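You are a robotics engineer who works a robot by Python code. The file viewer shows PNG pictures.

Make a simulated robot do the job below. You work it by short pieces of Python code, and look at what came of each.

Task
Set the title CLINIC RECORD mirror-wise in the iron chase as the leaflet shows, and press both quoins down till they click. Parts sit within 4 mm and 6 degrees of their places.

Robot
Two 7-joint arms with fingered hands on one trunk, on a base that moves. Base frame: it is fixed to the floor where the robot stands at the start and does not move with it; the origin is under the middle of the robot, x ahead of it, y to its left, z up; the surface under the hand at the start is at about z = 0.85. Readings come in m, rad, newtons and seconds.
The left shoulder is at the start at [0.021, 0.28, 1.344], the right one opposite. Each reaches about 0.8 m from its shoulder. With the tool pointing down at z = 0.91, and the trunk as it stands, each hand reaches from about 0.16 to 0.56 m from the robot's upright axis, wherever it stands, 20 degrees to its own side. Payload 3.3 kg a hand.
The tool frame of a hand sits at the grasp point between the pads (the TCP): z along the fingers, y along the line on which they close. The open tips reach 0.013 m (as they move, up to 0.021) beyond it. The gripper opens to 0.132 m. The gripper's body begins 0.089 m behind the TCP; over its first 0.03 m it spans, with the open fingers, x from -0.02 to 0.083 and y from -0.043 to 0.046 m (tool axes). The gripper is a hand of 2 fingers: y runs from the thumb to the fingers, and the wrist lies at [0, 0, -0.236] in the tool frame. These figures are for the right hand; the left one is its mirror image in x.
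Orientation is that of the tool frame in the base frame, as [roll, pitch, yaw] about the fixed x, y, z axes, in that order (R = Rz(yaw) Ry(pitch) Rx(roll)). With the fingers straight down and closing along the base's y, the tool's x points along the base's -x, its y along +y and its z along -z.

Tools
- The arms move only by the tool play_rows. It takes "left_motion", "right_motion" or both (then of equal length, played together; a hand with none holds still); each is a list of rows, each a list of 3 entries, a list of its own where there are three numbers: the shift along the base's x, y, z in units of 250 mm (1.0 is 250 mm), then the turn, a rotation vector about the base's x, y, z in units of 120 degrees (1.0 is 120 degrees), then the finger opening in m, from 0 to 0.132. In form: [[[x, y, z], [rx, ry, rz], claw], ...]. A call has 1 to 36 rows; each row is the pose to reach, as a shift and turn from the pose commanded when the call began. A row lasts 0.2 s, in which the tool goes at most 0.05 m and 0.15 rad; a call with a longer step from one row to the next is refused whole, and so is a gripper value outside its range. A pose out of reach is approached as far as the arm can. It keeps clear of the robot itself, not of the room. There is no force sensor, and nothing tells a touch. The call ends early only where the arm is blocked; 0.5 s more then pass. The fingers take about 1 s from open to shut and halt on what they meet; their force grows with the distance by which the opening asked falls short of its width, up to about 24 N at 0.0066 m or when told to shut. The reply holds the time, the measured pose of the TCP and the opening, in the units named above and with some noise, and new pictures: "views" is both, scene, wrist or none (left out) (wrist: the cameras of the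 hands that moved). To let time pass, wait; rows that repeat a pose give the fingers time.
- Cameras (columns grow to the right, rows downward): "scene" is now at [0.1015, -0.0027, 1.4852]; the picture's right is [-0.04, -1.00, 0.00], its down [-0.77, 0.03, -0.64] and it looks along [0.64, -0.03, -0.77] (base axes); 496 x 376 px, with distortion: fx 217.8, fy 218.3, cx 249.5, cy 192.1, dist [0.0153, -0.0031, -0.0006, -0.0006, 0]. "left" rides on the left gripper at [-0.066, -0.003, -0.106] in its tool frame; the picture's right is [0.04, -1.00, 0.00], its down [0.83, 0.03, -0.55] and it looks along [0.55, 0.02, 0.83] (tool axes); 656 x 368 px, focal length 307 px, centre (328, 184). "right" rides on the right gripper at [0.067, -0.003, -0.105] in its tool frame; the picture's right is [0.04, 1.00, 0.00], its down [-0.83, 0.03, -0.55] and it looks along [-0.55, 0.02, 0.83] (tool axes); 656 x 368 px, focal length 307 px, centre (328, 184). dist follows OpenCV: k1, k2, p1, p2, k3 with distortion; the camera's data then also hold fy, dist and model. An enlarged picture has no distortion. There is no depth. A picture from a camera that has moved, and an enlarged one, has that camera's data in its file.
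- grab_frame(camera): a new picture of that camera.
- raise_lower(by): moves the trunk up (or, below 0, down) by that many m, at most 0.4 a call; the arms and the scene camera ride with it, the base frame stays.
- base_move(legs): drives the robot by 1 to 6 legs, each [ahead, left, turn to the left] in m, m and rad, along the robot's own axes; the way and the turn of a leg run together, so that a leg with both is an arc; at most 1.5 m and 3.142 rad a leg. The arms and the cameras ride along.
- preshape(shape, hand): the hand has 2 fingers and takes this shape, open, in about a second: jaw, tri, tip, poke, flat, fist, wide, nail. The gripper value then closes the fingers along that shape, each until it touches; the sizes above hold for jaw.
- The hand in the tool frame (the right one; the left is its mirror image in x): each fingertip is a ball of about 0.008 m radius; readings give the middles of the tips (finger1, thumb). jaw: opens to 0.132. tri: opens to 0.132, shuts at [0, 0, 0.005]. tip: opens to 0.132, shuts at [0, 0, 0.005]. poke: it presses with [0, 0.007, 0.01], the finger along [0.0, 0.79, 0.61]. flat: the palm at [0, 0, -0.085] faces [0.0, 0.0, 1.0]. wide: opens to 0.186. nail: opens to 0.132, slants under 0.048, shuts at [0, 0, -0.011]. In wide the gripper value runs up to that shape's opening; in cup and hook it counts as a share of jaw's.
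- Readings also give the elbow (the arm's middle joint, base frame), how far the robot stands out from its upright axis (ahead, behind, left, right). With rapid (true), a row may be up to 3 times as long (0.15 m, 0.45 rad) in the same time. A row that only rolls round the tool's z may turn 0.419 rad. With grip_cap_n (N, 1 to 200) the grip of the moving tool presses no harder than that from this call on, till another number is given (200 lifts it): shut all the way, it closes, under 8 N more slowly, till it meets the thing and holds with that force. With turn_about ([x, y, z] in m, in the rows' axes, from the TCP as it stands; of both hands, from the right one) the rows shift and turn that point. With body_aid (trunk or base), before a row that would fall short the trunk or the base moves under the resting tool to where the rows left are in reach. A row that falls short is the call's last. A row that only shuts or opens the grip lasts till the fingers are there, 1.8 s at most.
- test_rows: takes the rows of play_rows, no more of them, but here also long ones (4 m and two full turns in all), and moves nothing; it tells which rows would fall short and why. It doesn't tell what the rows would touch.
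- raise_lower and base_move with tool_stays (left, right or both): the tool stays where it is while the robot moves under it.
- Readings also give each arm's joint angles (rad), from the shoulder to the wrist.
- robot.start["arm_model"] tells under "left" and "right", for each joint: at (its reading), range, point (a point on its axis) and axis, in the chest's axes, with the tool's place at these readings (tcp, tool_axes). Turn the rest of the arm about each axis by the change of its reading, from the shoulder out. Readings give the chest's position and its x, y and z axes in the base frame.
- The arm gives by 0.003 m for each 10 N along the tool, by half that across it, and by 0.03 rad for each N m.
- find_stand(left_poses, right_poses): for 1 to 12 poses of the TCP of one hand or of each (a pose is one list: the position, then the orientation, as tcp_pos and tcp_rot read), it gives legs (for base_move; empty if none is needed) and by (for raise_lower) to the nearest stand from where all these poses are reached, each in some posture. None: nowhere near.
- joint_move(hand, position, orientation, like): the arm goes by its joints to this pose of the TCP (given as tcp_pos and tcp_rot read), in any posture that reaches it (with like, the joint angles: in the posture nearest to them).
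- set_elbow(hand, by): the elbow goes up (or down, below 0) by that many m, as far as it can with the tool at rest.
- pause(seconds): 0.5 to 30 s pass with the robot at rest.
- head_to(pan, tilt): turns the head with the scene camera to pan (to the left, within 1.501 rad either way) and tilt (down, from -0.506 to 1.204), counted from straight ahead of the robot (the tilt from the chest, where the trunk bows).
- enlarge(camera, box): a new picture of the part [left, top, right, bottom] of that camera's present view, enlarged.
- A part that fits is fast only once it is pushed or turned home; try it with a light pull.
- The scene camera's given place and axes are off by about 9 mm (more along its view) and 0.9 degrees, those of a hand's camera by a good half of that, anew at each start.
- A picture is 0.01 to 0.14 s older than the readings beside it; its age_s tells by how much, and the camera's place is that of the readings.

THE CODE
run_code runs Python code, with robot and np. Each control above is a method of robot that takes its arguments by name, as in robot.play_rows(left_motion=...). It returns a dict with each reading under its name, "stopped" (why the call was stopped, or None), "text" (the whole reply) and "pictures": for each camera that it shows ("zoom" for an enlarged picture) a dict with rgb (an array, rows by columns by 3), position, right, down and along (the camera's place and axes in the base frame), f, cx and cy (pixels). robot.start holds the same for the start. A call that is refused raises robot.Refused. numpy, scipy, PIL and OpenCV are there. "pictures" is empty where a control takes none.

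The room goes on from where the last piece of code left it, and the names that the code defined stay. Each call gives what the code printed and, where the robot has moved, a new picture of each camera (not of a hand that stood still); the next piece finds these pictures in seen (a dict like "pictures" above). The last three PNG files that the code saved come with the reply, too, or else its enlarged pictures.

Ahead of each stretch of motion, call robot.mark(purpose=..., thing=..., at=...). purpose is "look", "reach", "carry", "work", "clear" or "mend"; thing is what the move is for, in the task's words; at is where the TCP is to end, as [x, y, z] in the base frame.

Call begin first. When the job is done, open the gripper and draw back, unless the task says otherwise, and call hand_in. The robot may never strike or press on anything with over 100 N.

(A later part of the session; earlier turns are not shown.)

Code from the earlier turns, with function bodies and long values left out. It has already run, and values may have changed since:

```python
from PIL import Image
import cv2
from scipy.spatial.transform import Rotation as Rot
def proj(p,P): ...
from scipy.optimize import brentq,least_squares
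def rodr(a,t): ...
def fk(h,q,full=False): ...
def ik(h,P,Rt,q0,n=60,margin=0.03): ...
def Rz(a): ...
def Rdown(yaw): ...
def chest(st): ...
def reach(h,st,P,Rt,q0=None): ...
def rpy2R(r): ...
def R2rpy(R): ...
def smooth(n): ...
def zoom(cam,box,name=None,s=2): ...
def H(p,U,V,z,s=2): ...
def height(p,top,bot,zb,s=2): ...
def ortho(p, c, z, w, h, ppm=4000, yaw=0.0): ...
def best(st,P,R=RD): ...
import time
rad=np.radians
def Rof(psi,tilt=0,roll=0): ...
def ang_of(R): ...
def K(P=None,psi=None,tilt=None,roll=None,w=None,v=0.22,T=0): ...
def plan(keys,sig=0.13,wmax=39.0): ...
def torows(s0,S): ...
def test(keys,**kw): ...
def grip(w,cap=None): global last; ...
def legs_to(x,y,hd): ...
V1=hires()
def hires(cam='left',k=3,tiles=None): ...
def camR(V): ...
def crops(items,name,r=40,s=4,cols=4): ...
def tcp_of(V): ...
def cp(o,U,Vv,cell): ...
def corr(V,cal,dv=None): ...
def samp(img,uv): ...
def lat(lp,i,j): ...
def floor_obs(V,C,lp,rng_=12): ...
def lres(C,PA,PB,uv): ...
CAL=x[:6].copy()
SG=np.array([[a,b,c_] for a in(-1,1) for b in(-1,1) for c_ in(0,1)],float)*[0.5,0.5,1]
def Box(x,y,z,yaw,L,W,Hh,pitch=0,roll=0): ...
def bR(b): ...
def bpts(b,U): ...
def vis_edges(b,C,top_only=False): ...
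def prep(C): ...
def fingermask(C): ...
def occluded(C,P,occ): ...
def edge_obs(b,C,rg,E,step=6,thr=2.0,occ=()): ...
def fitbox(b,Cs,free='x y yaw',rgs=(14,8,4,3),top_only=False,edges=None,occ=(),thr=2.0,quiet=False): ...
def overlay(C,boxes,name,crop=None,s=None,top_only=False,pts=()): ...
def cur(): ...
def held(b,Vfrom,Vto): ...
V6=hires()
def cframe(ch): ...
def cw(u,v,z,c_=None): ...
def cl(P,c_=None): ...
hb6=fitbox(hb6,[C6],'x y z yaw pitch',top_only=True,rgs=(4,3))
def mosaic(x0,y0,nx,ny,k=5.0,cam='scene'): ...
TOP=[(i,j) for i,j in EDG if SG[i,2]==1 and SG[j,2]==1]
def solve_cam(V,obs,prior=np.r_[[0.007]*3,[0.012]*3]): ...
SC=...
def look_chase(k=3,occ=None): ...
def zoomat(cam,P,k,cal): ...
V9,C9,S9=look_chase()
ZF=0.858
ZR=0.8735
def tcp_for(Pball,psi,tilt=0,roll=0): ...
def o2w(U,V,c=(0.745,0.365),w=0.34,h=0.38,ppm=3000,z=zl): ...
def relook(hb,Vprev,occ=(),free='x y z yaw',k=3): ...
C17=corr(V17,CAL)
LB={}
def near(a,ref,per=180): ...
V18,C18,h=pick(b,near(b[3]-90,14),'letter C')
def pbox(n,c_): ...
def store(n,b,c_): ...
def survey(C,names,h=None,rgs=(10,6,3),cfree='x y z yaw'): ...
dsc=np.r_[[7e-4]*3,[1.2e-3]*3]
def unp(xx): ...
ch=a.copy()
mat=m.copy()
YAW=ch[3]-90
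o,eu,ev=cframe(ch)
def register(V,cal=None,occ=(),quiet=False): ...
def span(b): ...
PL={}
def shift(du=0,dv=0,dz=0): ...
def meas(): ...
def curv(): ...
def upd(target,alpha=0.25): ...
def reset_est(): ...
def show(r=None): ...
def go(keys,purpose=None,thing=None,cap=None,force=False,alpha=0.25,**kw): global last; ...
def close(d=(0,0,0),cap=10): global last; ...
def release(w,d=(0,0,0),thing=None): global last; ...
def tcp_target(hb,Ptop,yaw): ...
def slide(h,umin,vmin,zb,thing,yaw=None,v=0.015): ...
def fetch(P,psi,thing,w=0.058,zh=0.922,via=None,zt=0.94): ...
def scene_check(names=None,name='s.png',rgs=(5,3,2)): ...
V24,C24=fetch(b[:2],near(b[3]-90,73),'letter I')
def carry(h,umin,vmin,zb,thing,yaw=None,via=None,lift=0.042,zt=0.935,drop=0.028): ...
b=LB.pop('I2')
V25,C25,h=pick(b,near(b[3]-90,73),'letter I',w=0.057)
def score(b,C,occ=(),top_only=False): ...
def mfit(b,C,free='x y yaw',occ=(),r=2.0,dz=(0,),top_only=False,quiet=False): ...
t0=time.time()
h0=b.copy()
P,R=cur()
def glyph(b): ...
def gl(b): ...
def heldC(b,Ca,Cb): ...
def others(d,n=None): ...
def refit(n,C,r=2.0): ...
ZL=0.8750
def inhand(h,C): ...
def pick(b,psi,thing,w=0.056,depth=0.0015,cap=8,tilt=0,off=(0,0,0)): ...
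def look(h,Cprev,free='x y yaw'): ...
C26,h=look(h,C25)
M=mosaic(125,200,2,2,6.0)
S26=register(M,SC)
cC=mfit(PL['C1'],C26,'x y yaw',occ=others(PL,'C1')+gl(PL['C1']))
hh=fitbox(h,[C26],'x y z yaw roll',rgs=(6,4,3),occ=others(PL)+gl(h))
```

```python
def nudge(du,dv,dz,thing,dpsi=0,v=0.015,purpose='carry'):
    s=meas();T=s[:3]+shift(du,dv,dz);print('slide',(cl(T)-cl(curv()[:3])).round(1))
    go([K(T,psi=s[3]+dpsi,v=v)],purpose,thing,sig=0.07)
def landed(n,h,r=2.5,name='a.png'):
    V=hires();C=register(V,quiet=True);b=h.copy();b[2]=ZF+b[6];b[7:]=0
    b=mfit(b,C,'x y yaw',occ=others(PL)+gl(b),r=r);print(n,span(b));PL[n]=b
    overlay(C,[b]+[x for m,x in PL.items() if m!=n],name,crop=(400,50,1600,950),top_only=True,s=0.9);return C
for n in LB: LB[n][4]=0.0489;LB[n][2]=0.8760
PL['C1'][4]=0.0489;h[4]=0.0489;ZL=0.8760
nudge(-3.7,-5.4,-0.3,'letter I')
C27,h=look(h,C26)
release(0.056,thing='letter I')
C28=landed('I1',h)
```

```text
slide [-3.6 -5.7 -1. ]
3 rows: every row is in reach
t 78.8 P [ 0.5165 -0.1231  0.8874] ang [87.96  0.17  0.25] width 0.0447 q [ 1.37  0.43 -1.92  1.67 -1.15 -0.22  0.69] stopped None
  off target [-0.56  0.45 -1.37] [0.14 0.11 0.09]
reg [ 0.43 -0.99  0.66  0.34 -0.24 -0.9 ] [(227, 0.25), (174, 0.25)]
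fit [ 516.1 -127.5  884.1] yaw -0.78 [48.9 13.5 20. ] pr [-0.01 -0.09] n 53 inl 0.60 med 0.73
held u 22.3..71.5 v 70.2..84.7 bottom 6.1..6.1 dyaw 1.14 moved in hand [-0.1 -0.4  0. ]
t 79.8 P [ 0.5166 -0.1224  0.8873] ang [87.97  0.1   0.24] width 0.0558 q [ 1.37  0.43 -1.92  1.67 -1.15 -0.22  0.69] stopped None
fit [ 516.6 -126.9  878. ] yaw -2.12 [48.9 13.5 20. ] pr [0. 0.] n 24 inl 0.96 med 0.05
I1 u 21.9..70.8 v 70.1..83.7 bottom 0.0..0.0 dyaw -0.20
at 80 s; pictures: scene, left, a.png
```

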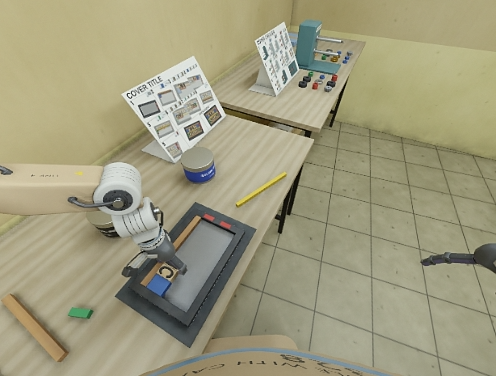

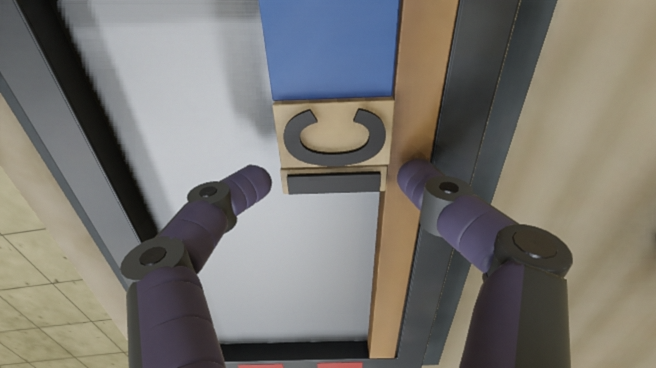

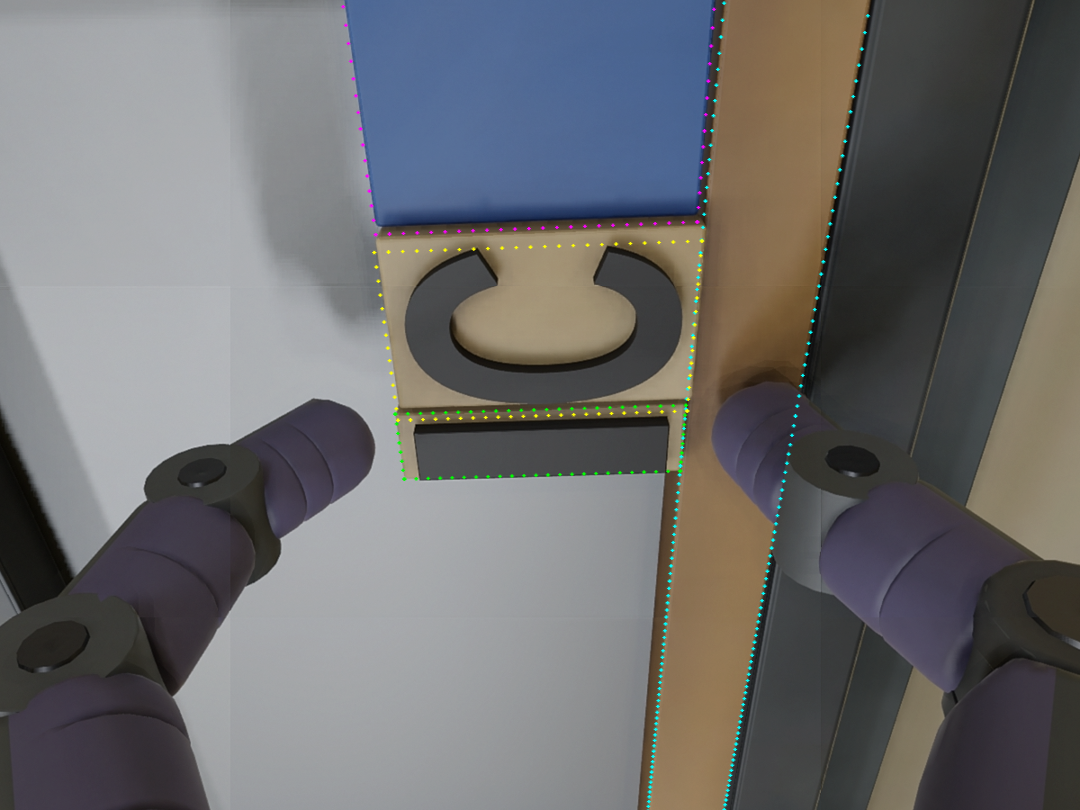

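```python
def scene_check(names=None,name='s.png',r=1.5):
    M=mosaic(125,200,2,2,6.0);S=register(M,SC,quiet=True)
    for n in names or list(PL):
        b=mfit(PL[n],S,'x y yaw',occ=others(PL,n)+gl(PL[n]),top_only=(n[:3]=='bar' or n=='yellow'),quiet=True,r=r);print(n,span(b));PL[n]=b
    im=ortho(S,ch[:2],ZF+0.0195,0.28,0.18,4400,rad(YAW)).copy()
    for v_ in range(0,251,10): x_=int((0.14-ch[4]/2+v_/1000)*4400);cv2.line(im,(x_,0),(x_,18 if v_%50 else 34),(0,255,0),1)
    Image.fromarray(im).save(name);return S
b=LB['N'];psi=near(b[3]-90,160)
V,C=fetch(b[:2],psi,'letter N')
b=refit('N',C);fitbox(b,[C],'x y yaw L W H',rgs=(4,3),occ=others(LB,'N')+gl(b));overlay(C,[b],'a.png',s=0.55)
S=scene_check()
```

```text
17 rows: every row is in reach
t 84.2 P [0.6795 0.4074 0.921 ] ang [159.62   0.09   0.19] width 0.0574 q [ 1.42  2.34 -2.15  1.85 -0.87 -0.06  0.17] stopped None
  off target [ 0.6  -0.53 -0.99] [-0.06  0.09  0.19]
fit [676.7 406.2 876. ] yaw 69.61 [48.9 35.5 20. ] pr [0. 0.] n 158 inl 0.72 med 0.51
fit [676.5 406.3 876. ] yaw 69.65 [49.  35.3 18.8] pr [0. 0.] n 159 inl 0.96 med 0.22
blue1 u 21.5..70.7 v 1.7..41.5 bottom 0.1..0.1 dyaw -0.06
bar1 u 0.8..22.5 v 0.9..249.6 bottom 0.1..0.1 dyaw -0.51
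C1 u 21.2..70.2 v 40.6..70.2 bottom 0.0..0.0 dyaw 0.17
I1 u 22.3..71.2 v 70.1..83.7 bottom 0.0..0.0 dyaw -0.19
at 84 s; pictures: scene, left, a.png, s.png
```

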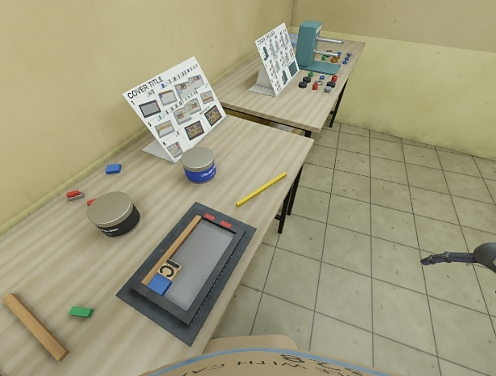

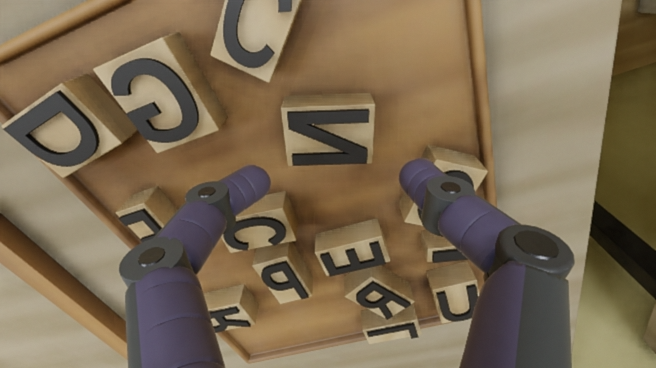

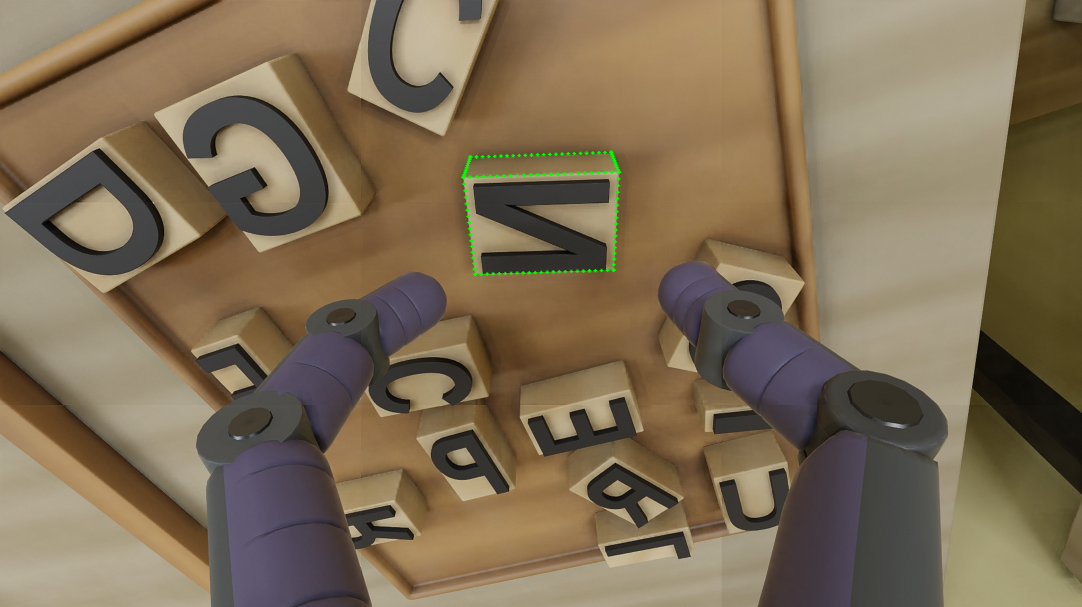

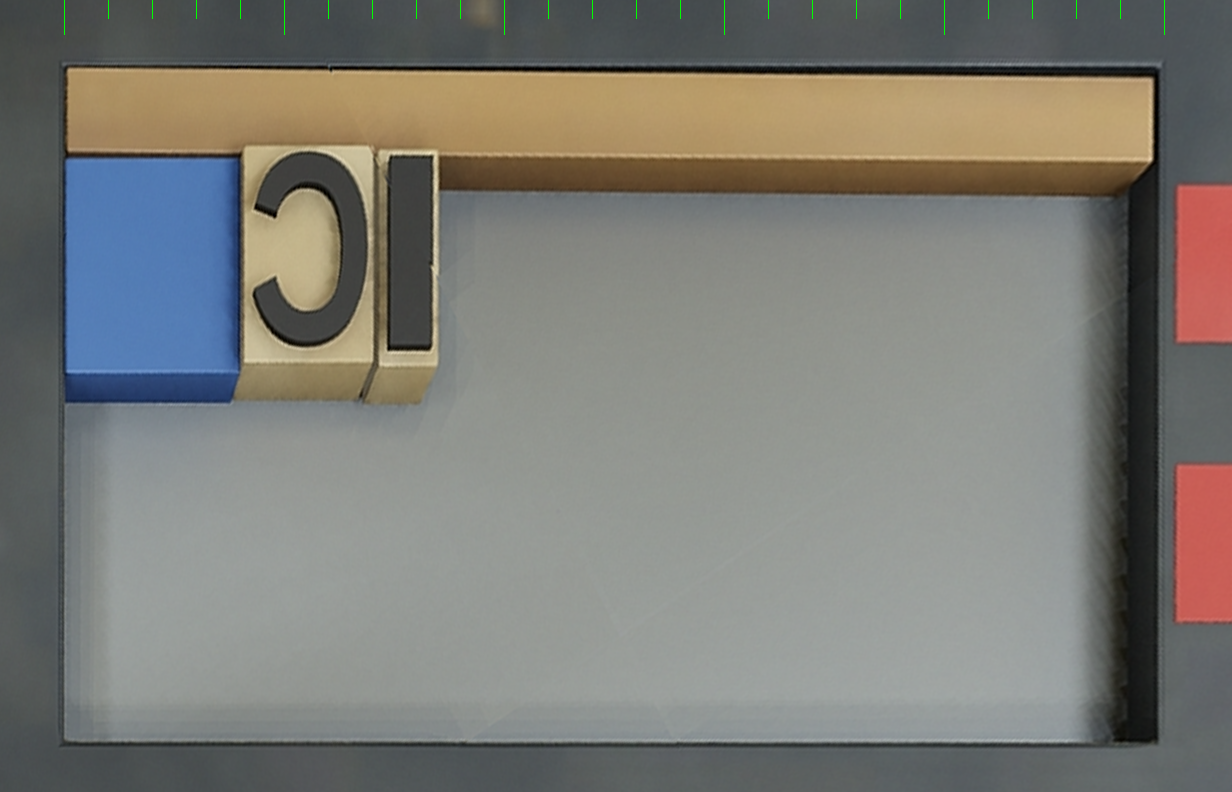

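```python
def setv(n,vmin):
    q=cl(PL[n][:3]);lv=PL[n][5];PL[n][:3]=cw(q[0],vmin+lv*500,PL[n][2])
setv('I1',71.4);setv('blue1',0.7)
for n in LB: LB[n][6]=0.0195
b=LB.pop('N');b[5]=0.0353
C,h=pick(b,near(b[3]-90,160),'letter N');overlay(C,[h],'b.png',crop='auto',s=1.5)
carry(h,25.5,90.0,8.0,'letter N',yaw=near(YAW,h[3]-70))
C,h=look(h,C)
def neighbour(n,C,h,r=1.5):
    b=mfit(PL[n],C,'x y yaw',occ=others(PL,n)+gl(PL[n])+[h],r=r,quiet=True);print(' nb',n,span(b));return b
nb=neighbour('C1',C,h)
overlay(C,[h,nb,PL['I1'],PL['bar1']],'a.png',crop=(500,50,1500,800),top_only=True)
```

```text
5 rows: every row is in reach
t 85.5 P [0.6755 0.4047 0.8797] ang [159.51   0.05   0.22] width 0.0556 q [ 1.54  2.29 -2.35  1.75 -0.77 -0.1   0.13] stopped None
  off target [-1.19 -1.56  0.16] [-0.1   0.05  0.22]
t 86.8 P [0.6753 0.4049 0.8799] ang [159.54   0.05   0.18] width 0.0449 q [ 1.54  2.29 -2.35  1.75 -0.77 -0.1   0.13] stopped None
  off [-1.04 -0.97  0.33]
fit [676.4 406.7 876. ] yaw 69.62 [48.9 35.3 19.5] pr [0. 0.] n 129 inl 0.85 med 0.51
top rel. balls (tool) [ 0.4 -2.1 -1.1]
20 rows: every row is in reach
t 91.8 P [ 0.5091 -0.1565  0.8904] ang [88.18 -0.04 -0.05] width 0.0444 q [ 1.43  0.31 -1.98  1.53 -1.11 -0.13  0.7 ] stopped None
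  off target [-0.83  0.56  1.08] [ 0.18 -0.07 -0.14]
reg [ 0.84  2.75 -0.32  2.36 -0.71  0.34] [(188, 0.46), (230, 0.27)]
fit [ 512.1 -154.1  886.1] yaw -1.74 [48.9 35.3 19.5] pr [-0.27  0.23] n 73 inl 0.73 med 0.32
held u 25.4..74.5 v 86.4..121.9 bottom 8.4..8.8 dyaw 0.19 moved in hand [-0.  -0.2  0. ]
 nb C1 u 21.0..69.9 v 40.2..69.8 bottom 0.0..0.0 dyaw -0.04
at 92 s; pictures: scene, left, b.png, a.png
```

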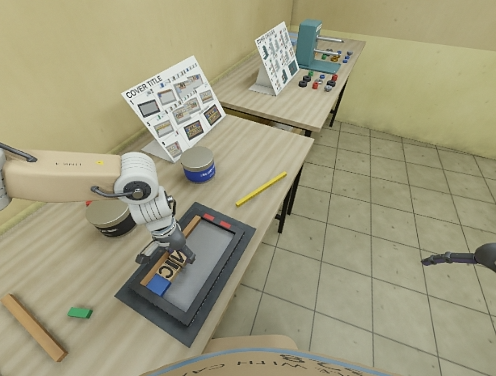

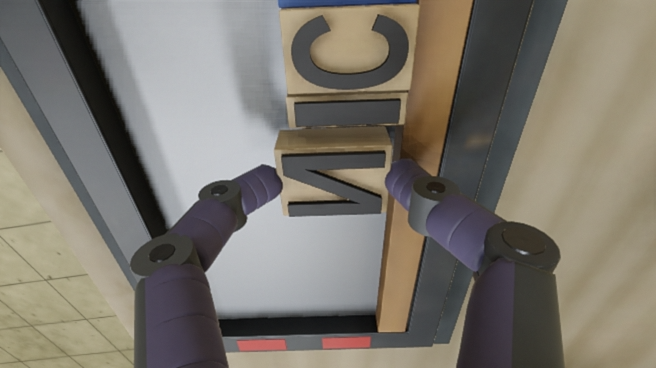

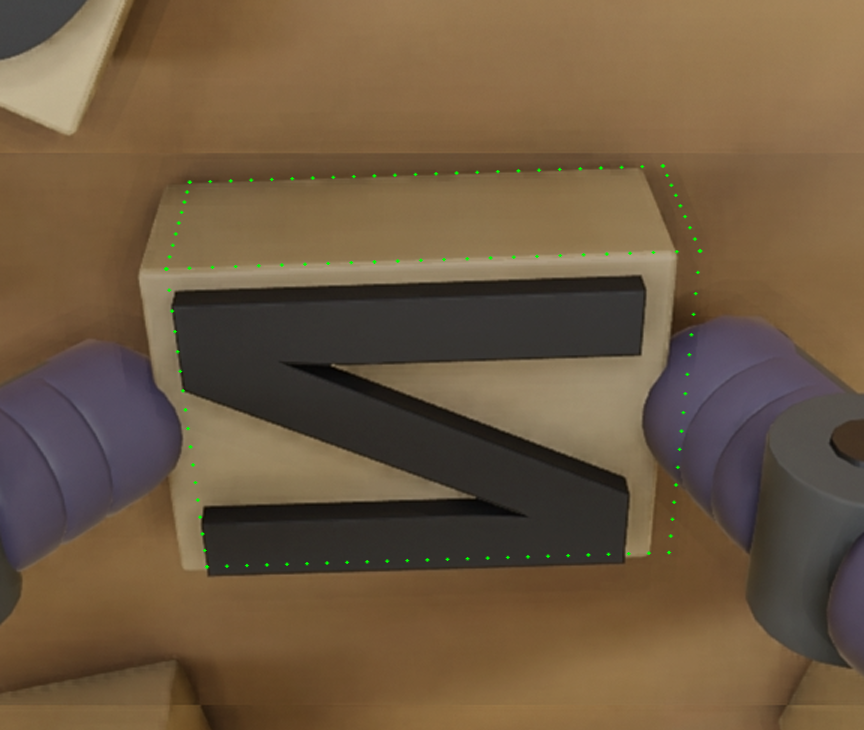

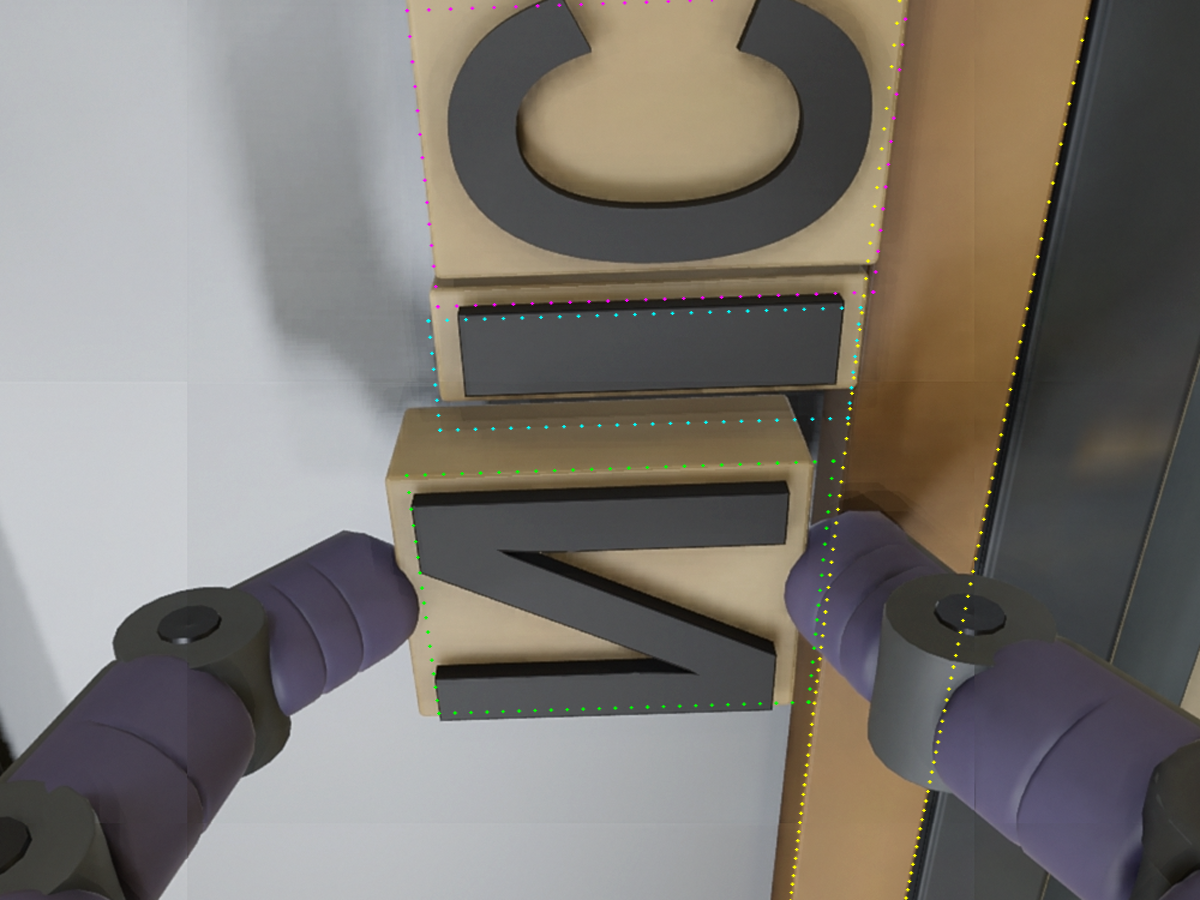

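```python
_eo=edge_obs
def edge_obs(b,C,rg,E,step=6,thr=2.0,occ=()):
    if not(0.018<b[6]<0.025): return _eo(b,C,rg,E,step,thr,occ)
    raw=C.get('raw',C)
    if 'fm2' not in raw:
        f=cv2.GaussianBlur(raw['rgb'].astype(np.float32),(0,0),0.8);g=((f.max(2)<120)&(f[...,0]-f[...,2]<0.12*f.max(2)+9)).astype(np.uint8)
        k=5 if C['f']<1000 else 3;raw['fm2']=np.maximum(fingermask(C),cv2.dilate(cv2.morphologyEx(g,cv2.MORPH_OPEN,np.ones((5,5),np.uint8)),np.ones((2*k-1,2*k-1),np.uint8)))
    keep=fingermask(C);raw['fm']=raw['fm2']
    try:return _eo(b,C,rg,E,step,thr,occ)
    finally:raw['fm']=keep
outer=ch.copy();outer[4:7]=ch[4]+0.043,ch[5]+0.043,0.02;outer[2]=ZR
Cq=[register(V6,quiet=True),register(V1,quiet=True),register(V9,quiet=True)]
marks=[fitbox(Box(*cw(u_,261,ZR+0.0003),YAW,0.036,0.014,0.001),Cq,'x y z L W',rgs=(8,5,3),top_only=True,thr=8,occ=[hb6]) for u_ in (45.7,109.7)]
print([span(m_) for m_ in marks])
def register(V,cal=None,occ=(),quiet=False):
    cal=CAL if cal is None else cal;x=np.zeros(6);occ=list(occ)+[b for b in PL.values() if b[2]>ZR+0.002]
    for rg in (10,5,3):
        C=corr(V,cal,x*dsc);MB=[ch,mat]+marks
        ob=[_eo(ch,C,min(rg,4),TOP,step=10,occ=occ,thr=3),_eo(mat,C,rg,TOP,step=10,occ=occ+[outer],thr=10)]+[_eo(m_,C,rg,TOP,step=6,occ=occ,thr=12) for m_ in marks]
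        def f(x):
            C=corr(V,cal,x*dsc);r=[]
            for bb,(A_,B_,uv),wt in zip(MB,ob,(0.15 if rg<10 else 0.05,0.35,0.35,0.35)):
                if len(A_): e=lres(C,bpts(bb,A_),bpts(bb,B_),uv);r.append(np.sign(e)*np.sqrt(np.log1p((e/max(1,rg/4))**2))*wt*max(1,rg/4))
            return np.concatenate(r+[x])
        x=least_squares(f,x).x
    C=corr(V,cal,x*dsc);C['dv']=x*dsc
    if not quiet:print('reg',(x*dsc*1000).round(1),[(len(A_),float(np.median(abs(lres(C,bpts(bb,A_),bpts(bb,B_),uv))).round(2))) for bb,(A_,B_,uv) in zip(MB,ob) if len(A_)])
    return C
def centre_in_hand(h,C):
    P,R=tcp_of(C['raw']);P=P+C.get('dv',np.zeros(6))[:3];o=h.copy();o[:3]-=R[:,1]*((h[:3]-P)@R[:,1]-0.0004);return o
Cold=C;C=register(Cold['raw'],occ=[h]);h=centre_in_hand(heldC(h,Cold,C),C)
h=fitbox(h,[C],'x y yaw',rgs=(5,3),occ=others(PL));print(span(h),inhand(h,C))
for n in ['C1','I1']: b=mfit(PL[n],C,'x y yaw',occ=others(PL,n)+[h],r=1.5,quiet=True);print(n,span(b));nb=b
overlay(C,[h,nb,PL['bar1']],'a.png',crop=(650,150,1350,700),top_only=True,s=1.3)
```

```text
fit [ 511.1 -310.   874. ] yaw -1.92 [35.8 16.2  1. ] pr [0. 0.] n 91 inl 1.00 med 0.24
fit [ 447.6 -307.5  875.4] yaw -1.92 [35.7 13.8  1. ] pr [0. 0.] n 59 inl 1.00 med 0.10
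['u 27.8..63.6 v 252.0..268.2 bottom 15.0..15.0 dyaw 0.00', 'u 91.4..127.1 v 252.9..266.6 bottom 16.4..16.4 dyaw 0.00']
reg [ 0.8  0.9 -0.4  1.  -0.6  0.3] [(186, 0.26), (169, 0.03), (53, 0.46), (27, 2.05)]
fit [ 509.6 -156.3  886.1] yaw -1.00 [48.9 35.3 19.5] pr [-0.27  0.15] n 96 inl 0.72 med 0.27
u 27.6..77.1 v 88.4..124.5 bottom 8.5..8.8 dyaw 0.92 [ 0.7  0.3 -1.1]
C1 u 21.0..69.9 v 39.1..68.6 bottom 0.0..0.0 dyaw 0.03
I1 u 21.8..70.7 v 72.3..85.8 bottom 0.0..0.0 dyaw -0.00
at 92 s; pictures: a.png
```

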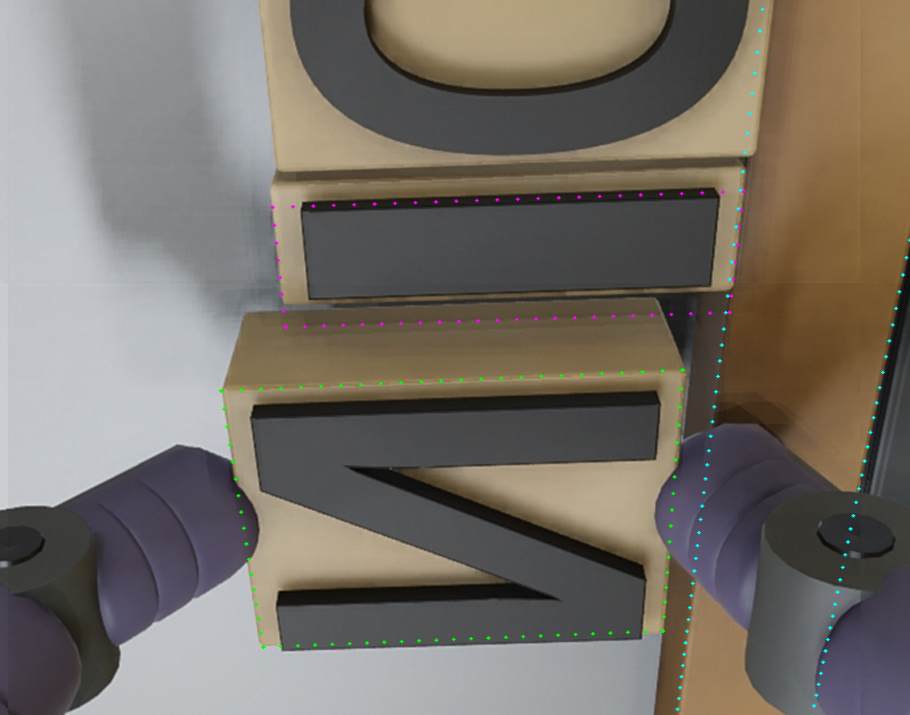

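```python
marks=[Box(*cw(u_,260.6,ZR+0.0004),YAW,0.0357,0.0146,0.001) for u_ in (45.7,109.3)]
def edge_v(C,z,us,v0,sign,r=3.5):
    sm=prep(C);g=(sm[0]+sm[1]);vs=np.arange(v0-r,v0+r,0.05);out=[]
    for u_ in us:
        pr=np.mean([samp(g,proj(C,cw(u_+du,0,z)+vs[:,None]*ev/1000)) for du in(-0.3,0,0.3)],0);d=sign*(pr[6:]-pr[:-6]);out.append((vs[3:-3][d.argmax()],d.max()))
    return np.array(out)
def gap(C,h,n):
    q=cl(bpts(PL[n],SG));u0,u1,v1=q[:,0].min(),q[:,0].max(),q[:,1].max();e=edge_v(C,PL[n][2]-0.0003,[u0+1.8,u1-1.8],v1-1,-1)
    qh=cl(bpts(h,SG[1::2]));f=edge_v(C,h[2],np.linspace(qh[:,0].min()+6,qh[:,0].max()-6,3),qh[:,1].min(),1,2.0)
    print('neighbour edge',e.round(1).tolist(),'held edge',f.round(1).tolist(),'model',qh[:,1].min().round(1))
    return np.median(f[:,0])-e[:,0].mean()
h[3]=YAW+0.25;g=gap(C,h,'I1');print(g)
```

```text
neighbour edge [[83.3, 93.5], [83.2, 41.4]] held edge [[88.7, 26.3], [88.8, 21.3], [88.6, 20.9]] model 88.7
5.518797358484818
at 92 s; pictures: none, as the robot has not moved
```

```python
def look(h,Cprev):
    V=hires();C=register(V,occ=[heldC(h,Cprev,corr(V,CAL))]);h=heldC(h,Cprev,C);print('held',span(h));return C,h
def put(n,h,umin,vmin):
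    b=h.copy();b[7:]=0;b[3]=YAW;b[:3]=cw(umin+b[4]*500,vmin+b[5]*500,ZF+b[6]);PL[n]=b
def small(C,boxes,name='a.png'): overlay(C,boxes,name,crop=(600,130,1400,730),top_only=True,s=0.9)
q=cl(bpts(h,SG));nudge(20.8-q[:,0].min(),-6.1,6.2-q[0::2,2].mean(),'letter N',dpsi=YAW-h[3])
C,h=look(h,C);gap(C,h,'I1')
release(0.056,thing='letter N')
C=register(hires(),quiet=True);put('N',h,21.3,84.6);small(C,[PL['N']])
```

```text
slide [-6.3 -6.5 -1.6]
4 rows: every row is in reach
t 92.9 P [ 0.5174 -0.1497  0.8875] ang [88.19 -0.07 -0.1 ] width 0.0444 q [ 1.42  0.34 -1.99  1.55 -1.1  -0.14  0.68] stopped None
  off target [ 1.15  0.98 -0.52] [ 0.26 -0.07 -0.15]
reg [-0.2 -0.7  0.5 -0.  -0.1 -0.1] [(214, 0.25), (169, 0.02), (49, 0.62), (51, 0.8)]
held u 20.8..69.9 v 83.4..118.9 bottom 6.5..6.8 dyaw 0.24
neighbour edge [[87.3, 21.1], [82.8, 37.7]] held edge [[83.2, 45.6], [83.2, 35.4], [83.7, 29.1]] model 83.4
t 93.9 P [ 0.5175 -0.1495  0.8876] ang [88.19 -0.1  -0.11] width 0.0554 q [ 1.42  0.34 -1.99  1.55 -1.1  -0.13  0.68] stopped None
at 94 s; pictures: scene, left, a.png
```

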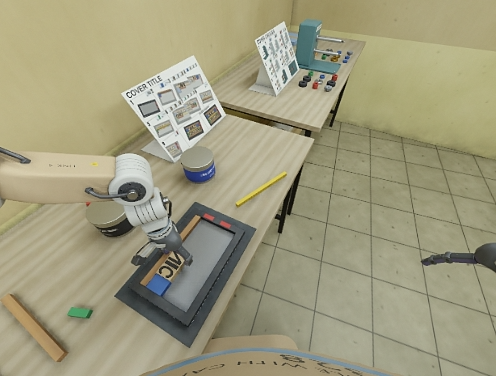

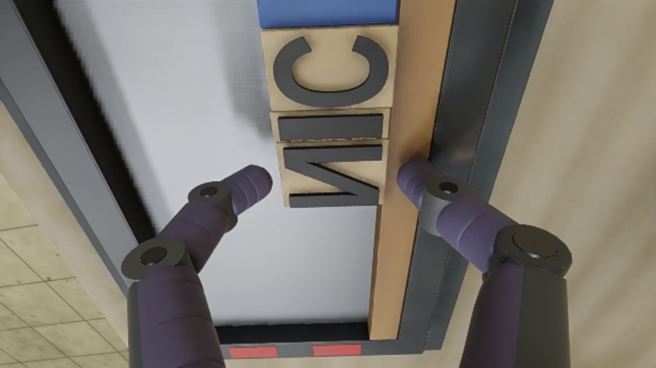

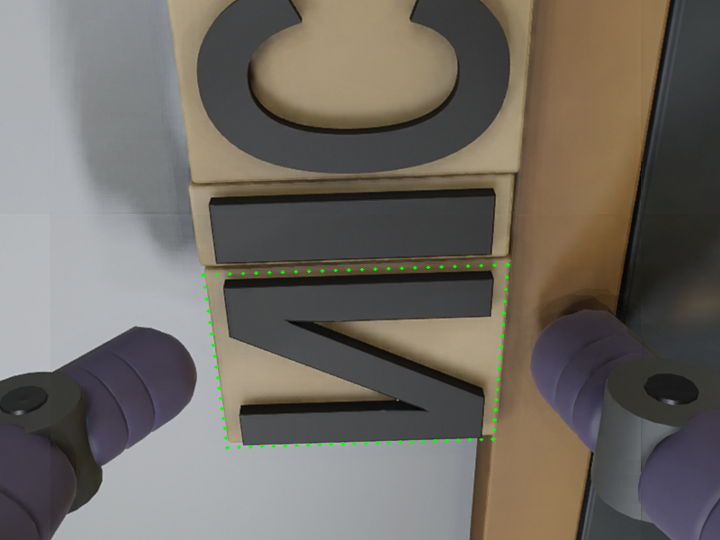

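```python
def scene_check(name='s.png',z=0.0195):
    M=mosaic(125,200,2,2,6.0);S=register(M,SC,quiet=True)
    im=ortho(S,ch[:2],ZF+z,0.27,0.17,4000,rad(YAW)).copy()
    for v_ in range(0,251,10): x_=int((0.135-ch[4]/2+v_/1000)*4000);cv2.line(im,(x_,0),(x_,12 if v_%50 else 24),(0,255,0),1)
    for u_ in range(0,151,10): y_=int((0.085-ch[5]/2+u_/1000)*4000);cv2.line(im,(0,y_),(12 if u_%50 else 24,y_),(0,255,0),1)
    Image.fromarray(im).save(name);return S
def row_end(S,n):
    q=cl(bpts(PL[n],SG));e=edge_v(S,PL[n][2]-0.0003,np.linspace(q[:,0].min()+2,q[:,0].max()-2,7),q[:,1].max(),-1,3.0);print(n,'right edge',e[:,0].round(1))
def refit(n,C,r=2.0):
    LB[n]=mfit(LB[n],C,'x y yaw',occ=others(LB,n),r=r);return LB[n]
b=LB['I'];psi=near(b[3]-90,160)
V,C=fetch(b[:2],psi,'letter I')
b=refit('I',C,r=1.5);overlay(C,[b],'a.png',crop=(600,130,1400,730),s=0.9)
S=scene_check();row_end(S,'N')
```

```text
19 rows: every row is in reach
t 98.9 P [0.7979 0.4611 0.9232] ang [165.91  -0.02   0.02] width 0.0568 q [ 1.56  2.01 -2.23  1.09 -0.96  0.3   0.01] stopped None
  off target [-1.05  1.04  1.18] [-0.27 -0.02  0.02]
fit [797.8 460.6 876. ] yaw 76.10 [48.9 13.5 19.5] pr [0. 0.] n 45 inl 0.47 med 1.05
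N right edge [120.1 120.1 120.  120.  120.  119.9 119.9]
at 99 s; pictures: scene, left, a.png, s.png
```

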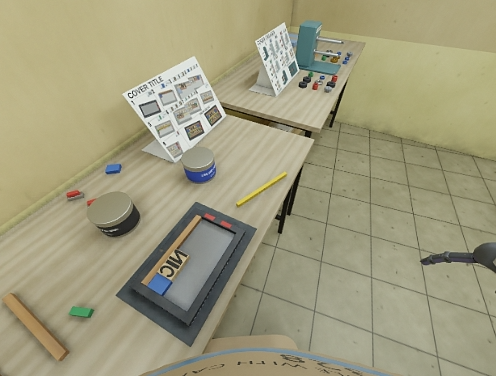

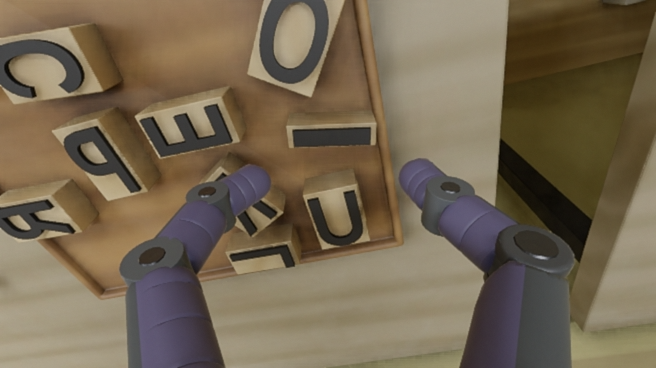

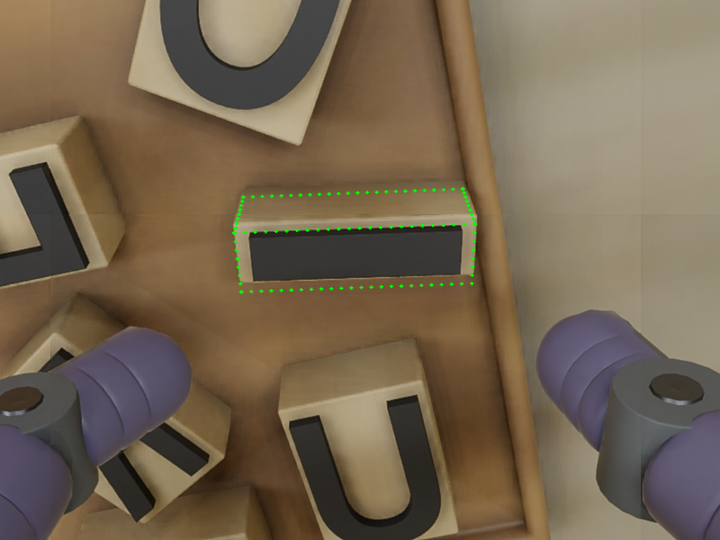

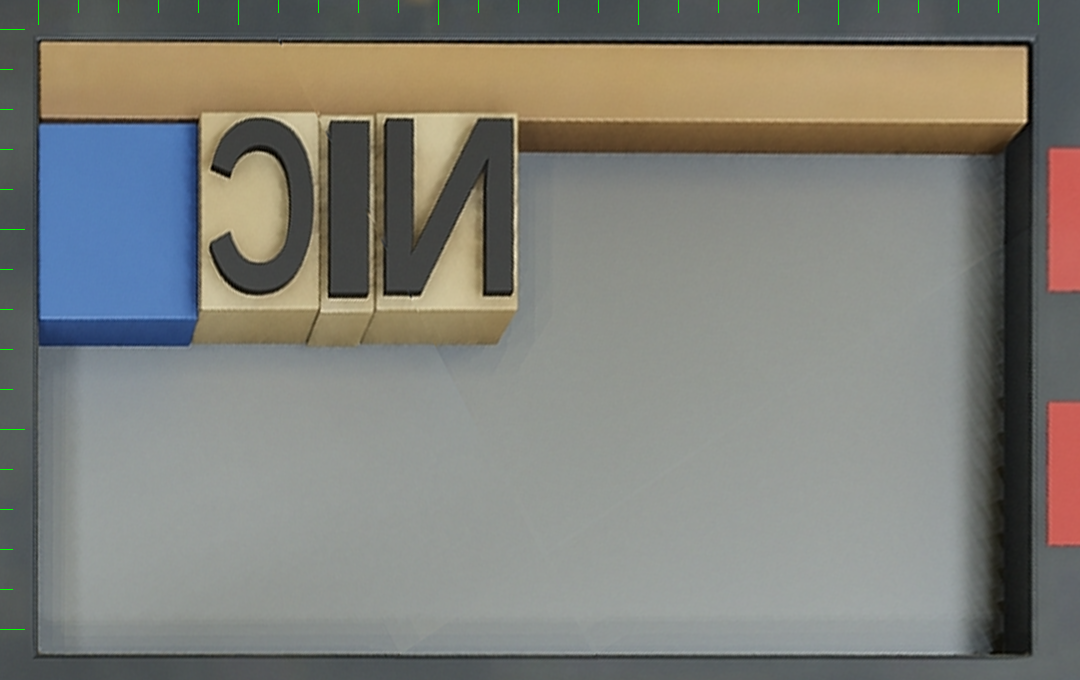

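```python
def fitI(b,C,free='x y yaw'):
    g=b.copy();g[2]+=0.0022;g[4:7]=0.0424,0.0102,0.0022
    g=mfit(g,C,free,r=2.5);o=b.copy();o[[0,1,3]]=g[[0,1,3]];return o
fitI(b,C,'x y yaw L W');b=fitI(b,C);LB.pop('I');overlay(C,[b],'c.png',crop=(750,250,1250,550),s=1)
def pick(b,psi,thing,w=0.056,depth=0.0015,cap=8,tilt=0,off=(0,0,0)):
    G=tcp_for(b[:3]-[0,0,depth]+off,psi,tilt)
    go([K(G+[0,0,0.017],psi=psi,tilt=tilt,roll=0,w=w,v=0.09),K(G,v=0.05)],'reach',thing)
    e=G-(cur()[0]+curv()[:3])/2
    close(e if np.abs(e).max()>0.0013 else (0,0,0),cap=cap)
    V=hires();C=corr(V,CAL);h=centre_in_hand(b,C)
    h=fitI(h,C) if thing=='letter I' else centre_in_hand(mfit(h,C,'x y yaw',r=1.2),C)
    print('top rel. balls (tool)',inhand(h,C),'yaw rel',round(near(h[3]-meas()[3],0,90),2));return C,h
C,h=pick(b,near(b[3]-90,160),'letter I');overlay(C,[h],'b.png',crop=(700,350,1300,750),s=1)
carry(h,25.0,125.5,8.0,'letter I',yaw=near(YAW,h[3]-70))
C,h=look(h,C);g=gap(C,h,'N');print(g);small(C,[h,PL['N']])
```

```text
fit [796.3 461.1 878.2] yaw 75.88 [43.1  9.8  2.2] pr [0. 0.] n 132 inl 0.83 med 0.43
fit [796.1 460.8 878.2] yaw 75.84 [42.4 10.2  2.2] pr [0. 0.] n 84 inl 0.95 med 0.44
5 rows: every row is in reach
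t 100.2 P [0.797  0.46   0.8797] ang [165.9   -0.     0.05] width 0.0554 q [ 1.77  1.96 -2.56  1.   -0.82  0.33  0.04] stopped None
  off target [ 0.86 -0.8   0.2 ] [ 0.06 -0.    0.05]
t 101.5 P [0.7968 0.4603 0.8799] ang [165.91   0.01  -0.01] width 0.0451 q [ 1.77  1.96 -2.55  1.   -0.82  0.33  0.04] stopped None
  off [ 0.5  -0.29  0.36]
fit [797.6 459.4 878.2] yaw 75.98 [42.4 10.2  2.2] pr [0. 0.] n 150 inl 0.66 med 0.26
top rel. balls (tool) [ 1.   0.7 -1.1] yaw rel 0.07
22 rows: every row is in reach
t 106.4 P [ 0.5122 -0.1832  0.8902] ang [87.83 -0.02 -0.19] width 0.0443 q [ 1.45  0.22 -2.05  1.38 -1.06 -0.03  0.65] stopped None
  off target [-0.19 -2.09  0.76] [-0.18 -0.02 -0.19]
reg [ 0.1 -0.3 -0.1  0.5 -0.1 -0.8] [(215, 0.3), (162, 0.11), (48, 0.72), (50, 0.82)]
held u 25.0..74.0 v 127.7..141.4 bottom 8.5..8.7 dyaw -0.22
neighbour edge [[119.3, 106.2], [121.9, 41.4]] held edge [[127.3, 26.5], [127.2, 24.0], [127.0, 11.4]] model 127.7
6.570068290454614
at 106 s; pictures: scene, left, c.png, b.png, a.png
```

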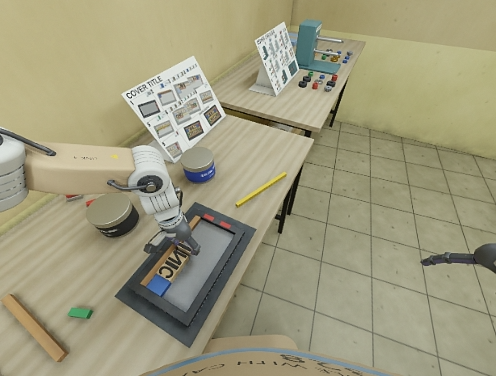

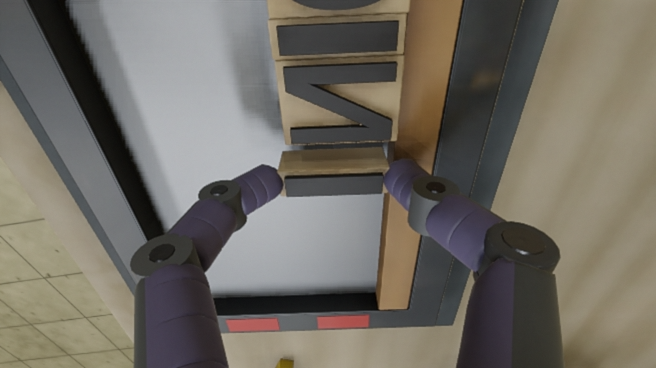

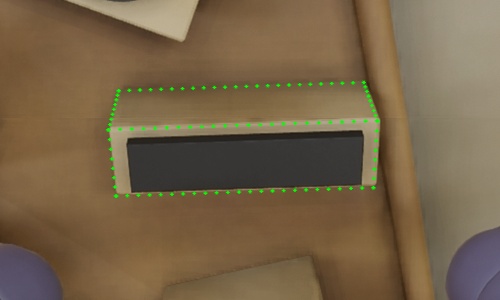

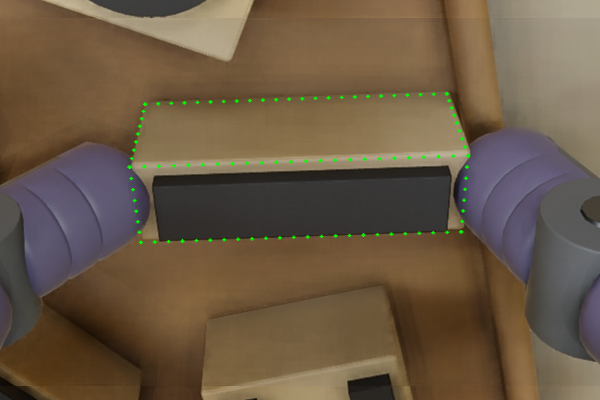

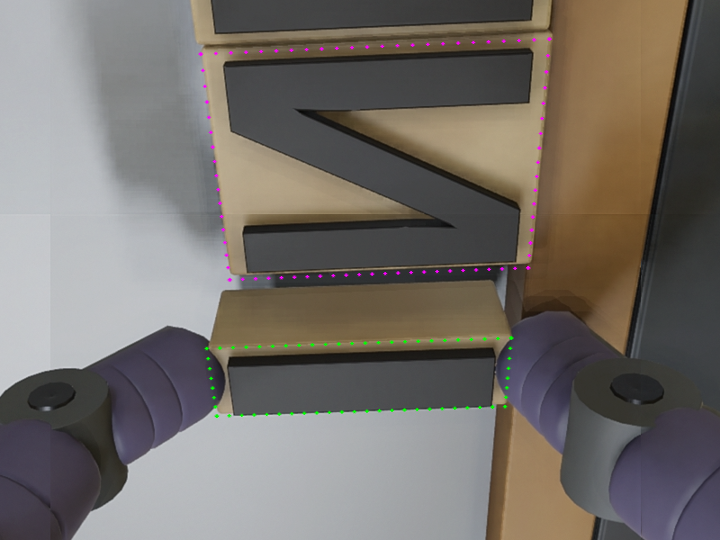

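```python
q=cl(bpts(h,SG));nudge(20.8-q[:,0].min(),-7.8,6.2-q[0::2,2].mean(),'letter I',dpsi=YAW-h[3])
C,h=look(h,C)
release(0.056,thing='letter I')
C=register(hires(),quiet=True);put('I2',h,21.2,120.4);small(C,[PL['I2']],'b.png')
def clearance(n,w,off=0.0,lat=0.0,depth=0.0015):
    b=LB[n];ax=bR(b)[:,0];out=[]
    for sg in(1,-1):
        c0=b[:3]-[0,0,depth]+ax*(off+sg*(w/2+0.008))+bR(b)[:,1]*lat;P=c0+np.linspace(0,1,21)[:,None]*(sg*ax*0.010+[0,0,0.02]);ds=[]
        for m,x in LB.items():
            if m==n:continue
            for y in [x]+gl(x):
                l=(P-y[:3])@bR(y)+[0,0,y[6]/2];ds.append((np.linalg.norm(np.maximum(abs(l)-y[4:7]/2,0),axis=1).min()-0.008,m))
        d=min(ds);out.append((round(d[0]*1000,1),d[1]))
    return out
print({n:clearance(n,0.055) for n in ['L','Cn','Cm','D','Rr','Rt','O','E']})
b=LB['L'];psi=near(b[3]-90,0)
V,C=fetch(b[:2],psi,'letter L')
b=refit('L',C,r=1.5);refit('U',C);refit('Rt',C);overlay(C,[b,LB['U'],LB['Rt']],'a.png',crop=(500,130,1400,730),s=0.9)
S=scene_check();row_end(S,'I2');print(clearance('L',0.055))
```

```text
slide [-4.1 -6.2 -1.8]
4 rows: every row is in reach
t 108.1 P [ 0.516  -0.1748  0.8867] ang [87.76 -0.01 -0.08] width 0.0443 q [ 1.45  0.26 -2.05  1.42 -1.05 -0.05  0.65] stopped None
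  off target [-0.62  0.74 -1.07] [-0.29 -0.01 -0.03]
reg [ 0.9 -0.6  0.5  0.1 -1.2  0.5] [(211, 0.48), (163, 0.08), (40, 0.36), (34, 0.2)]
held u 20.4..69.4 v 119.5..133.2 bottom 5.7..5.8 dyaw -0.22
t 109.1 P [ 0.5165 -0.1746  0.8865] ang [87.78 -0.05 -0.1 ] width 0.054 q [ 1.45  0.26 -2.05  1.42 -1.05 -0.05  0.65] stopped None
{'L': [(np.float64(33.5), 'Rt'), (np.float64(-0.8), 'U')], 'Cn': [(np.float64(8.9), 'G'), (np.float64(63.6), 'G')], 'Cm': [(np.float64(8.4), 'F'), (np.float64(22.1), 'E')], 'D': [(np.float64(47.5), 'F'), (np.float64(0.2), 'G')], 'Rr': [(np.float64(73.8), 'F'), (np.float64(10.8), 'P')], 'Rt': [(np.float64(1.4), 'E'), (np.float64(-0.7), 'L')], 'O': [(np.float64(19.3), 'E'), (np.float64(75.5), 'E')], 'E': [(np.float64(13.8), 'O'), (np.float64(-2.6), 'P')]}
19 rows: every row is in reach
t 114.0 P [0.8818 0.3852 0.923 ] ang [-3.18  0.03  0.28] width 0.0567 q [ 1.34  1.63 -2.28  0.86 -0.77  0.56 -2.65] stopped None
  off target [ 3.41 -0.75  1.04] [0.03 0.03 0.28]
fit [879.8 385.5 876. ] yaw -93.41 [48.9 24.6 19.5] pr [0. 0.] n 132 inl 0.86 med 0.51
fit [859.6 448.2 876. ] yaw 178.03 [48.9 35.6 19.5] pr [0. 0.] n 106 inl 0.84 med 0.26
fit [829.4 389.6 876. ] yaw -151.57 [48.9 32.2 19.5] pr [0. 0.] n 116 inl 0.87 med 0.28
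I2 right edge [134.  134.  134.1 134.1 134.1 134.2 134.1]
[(np.float64(33.7), 'Rt'), (np.float64(-0.9), 'U')]
at 114 s; pictures: scene, left, b.png, a.png, s.png
```

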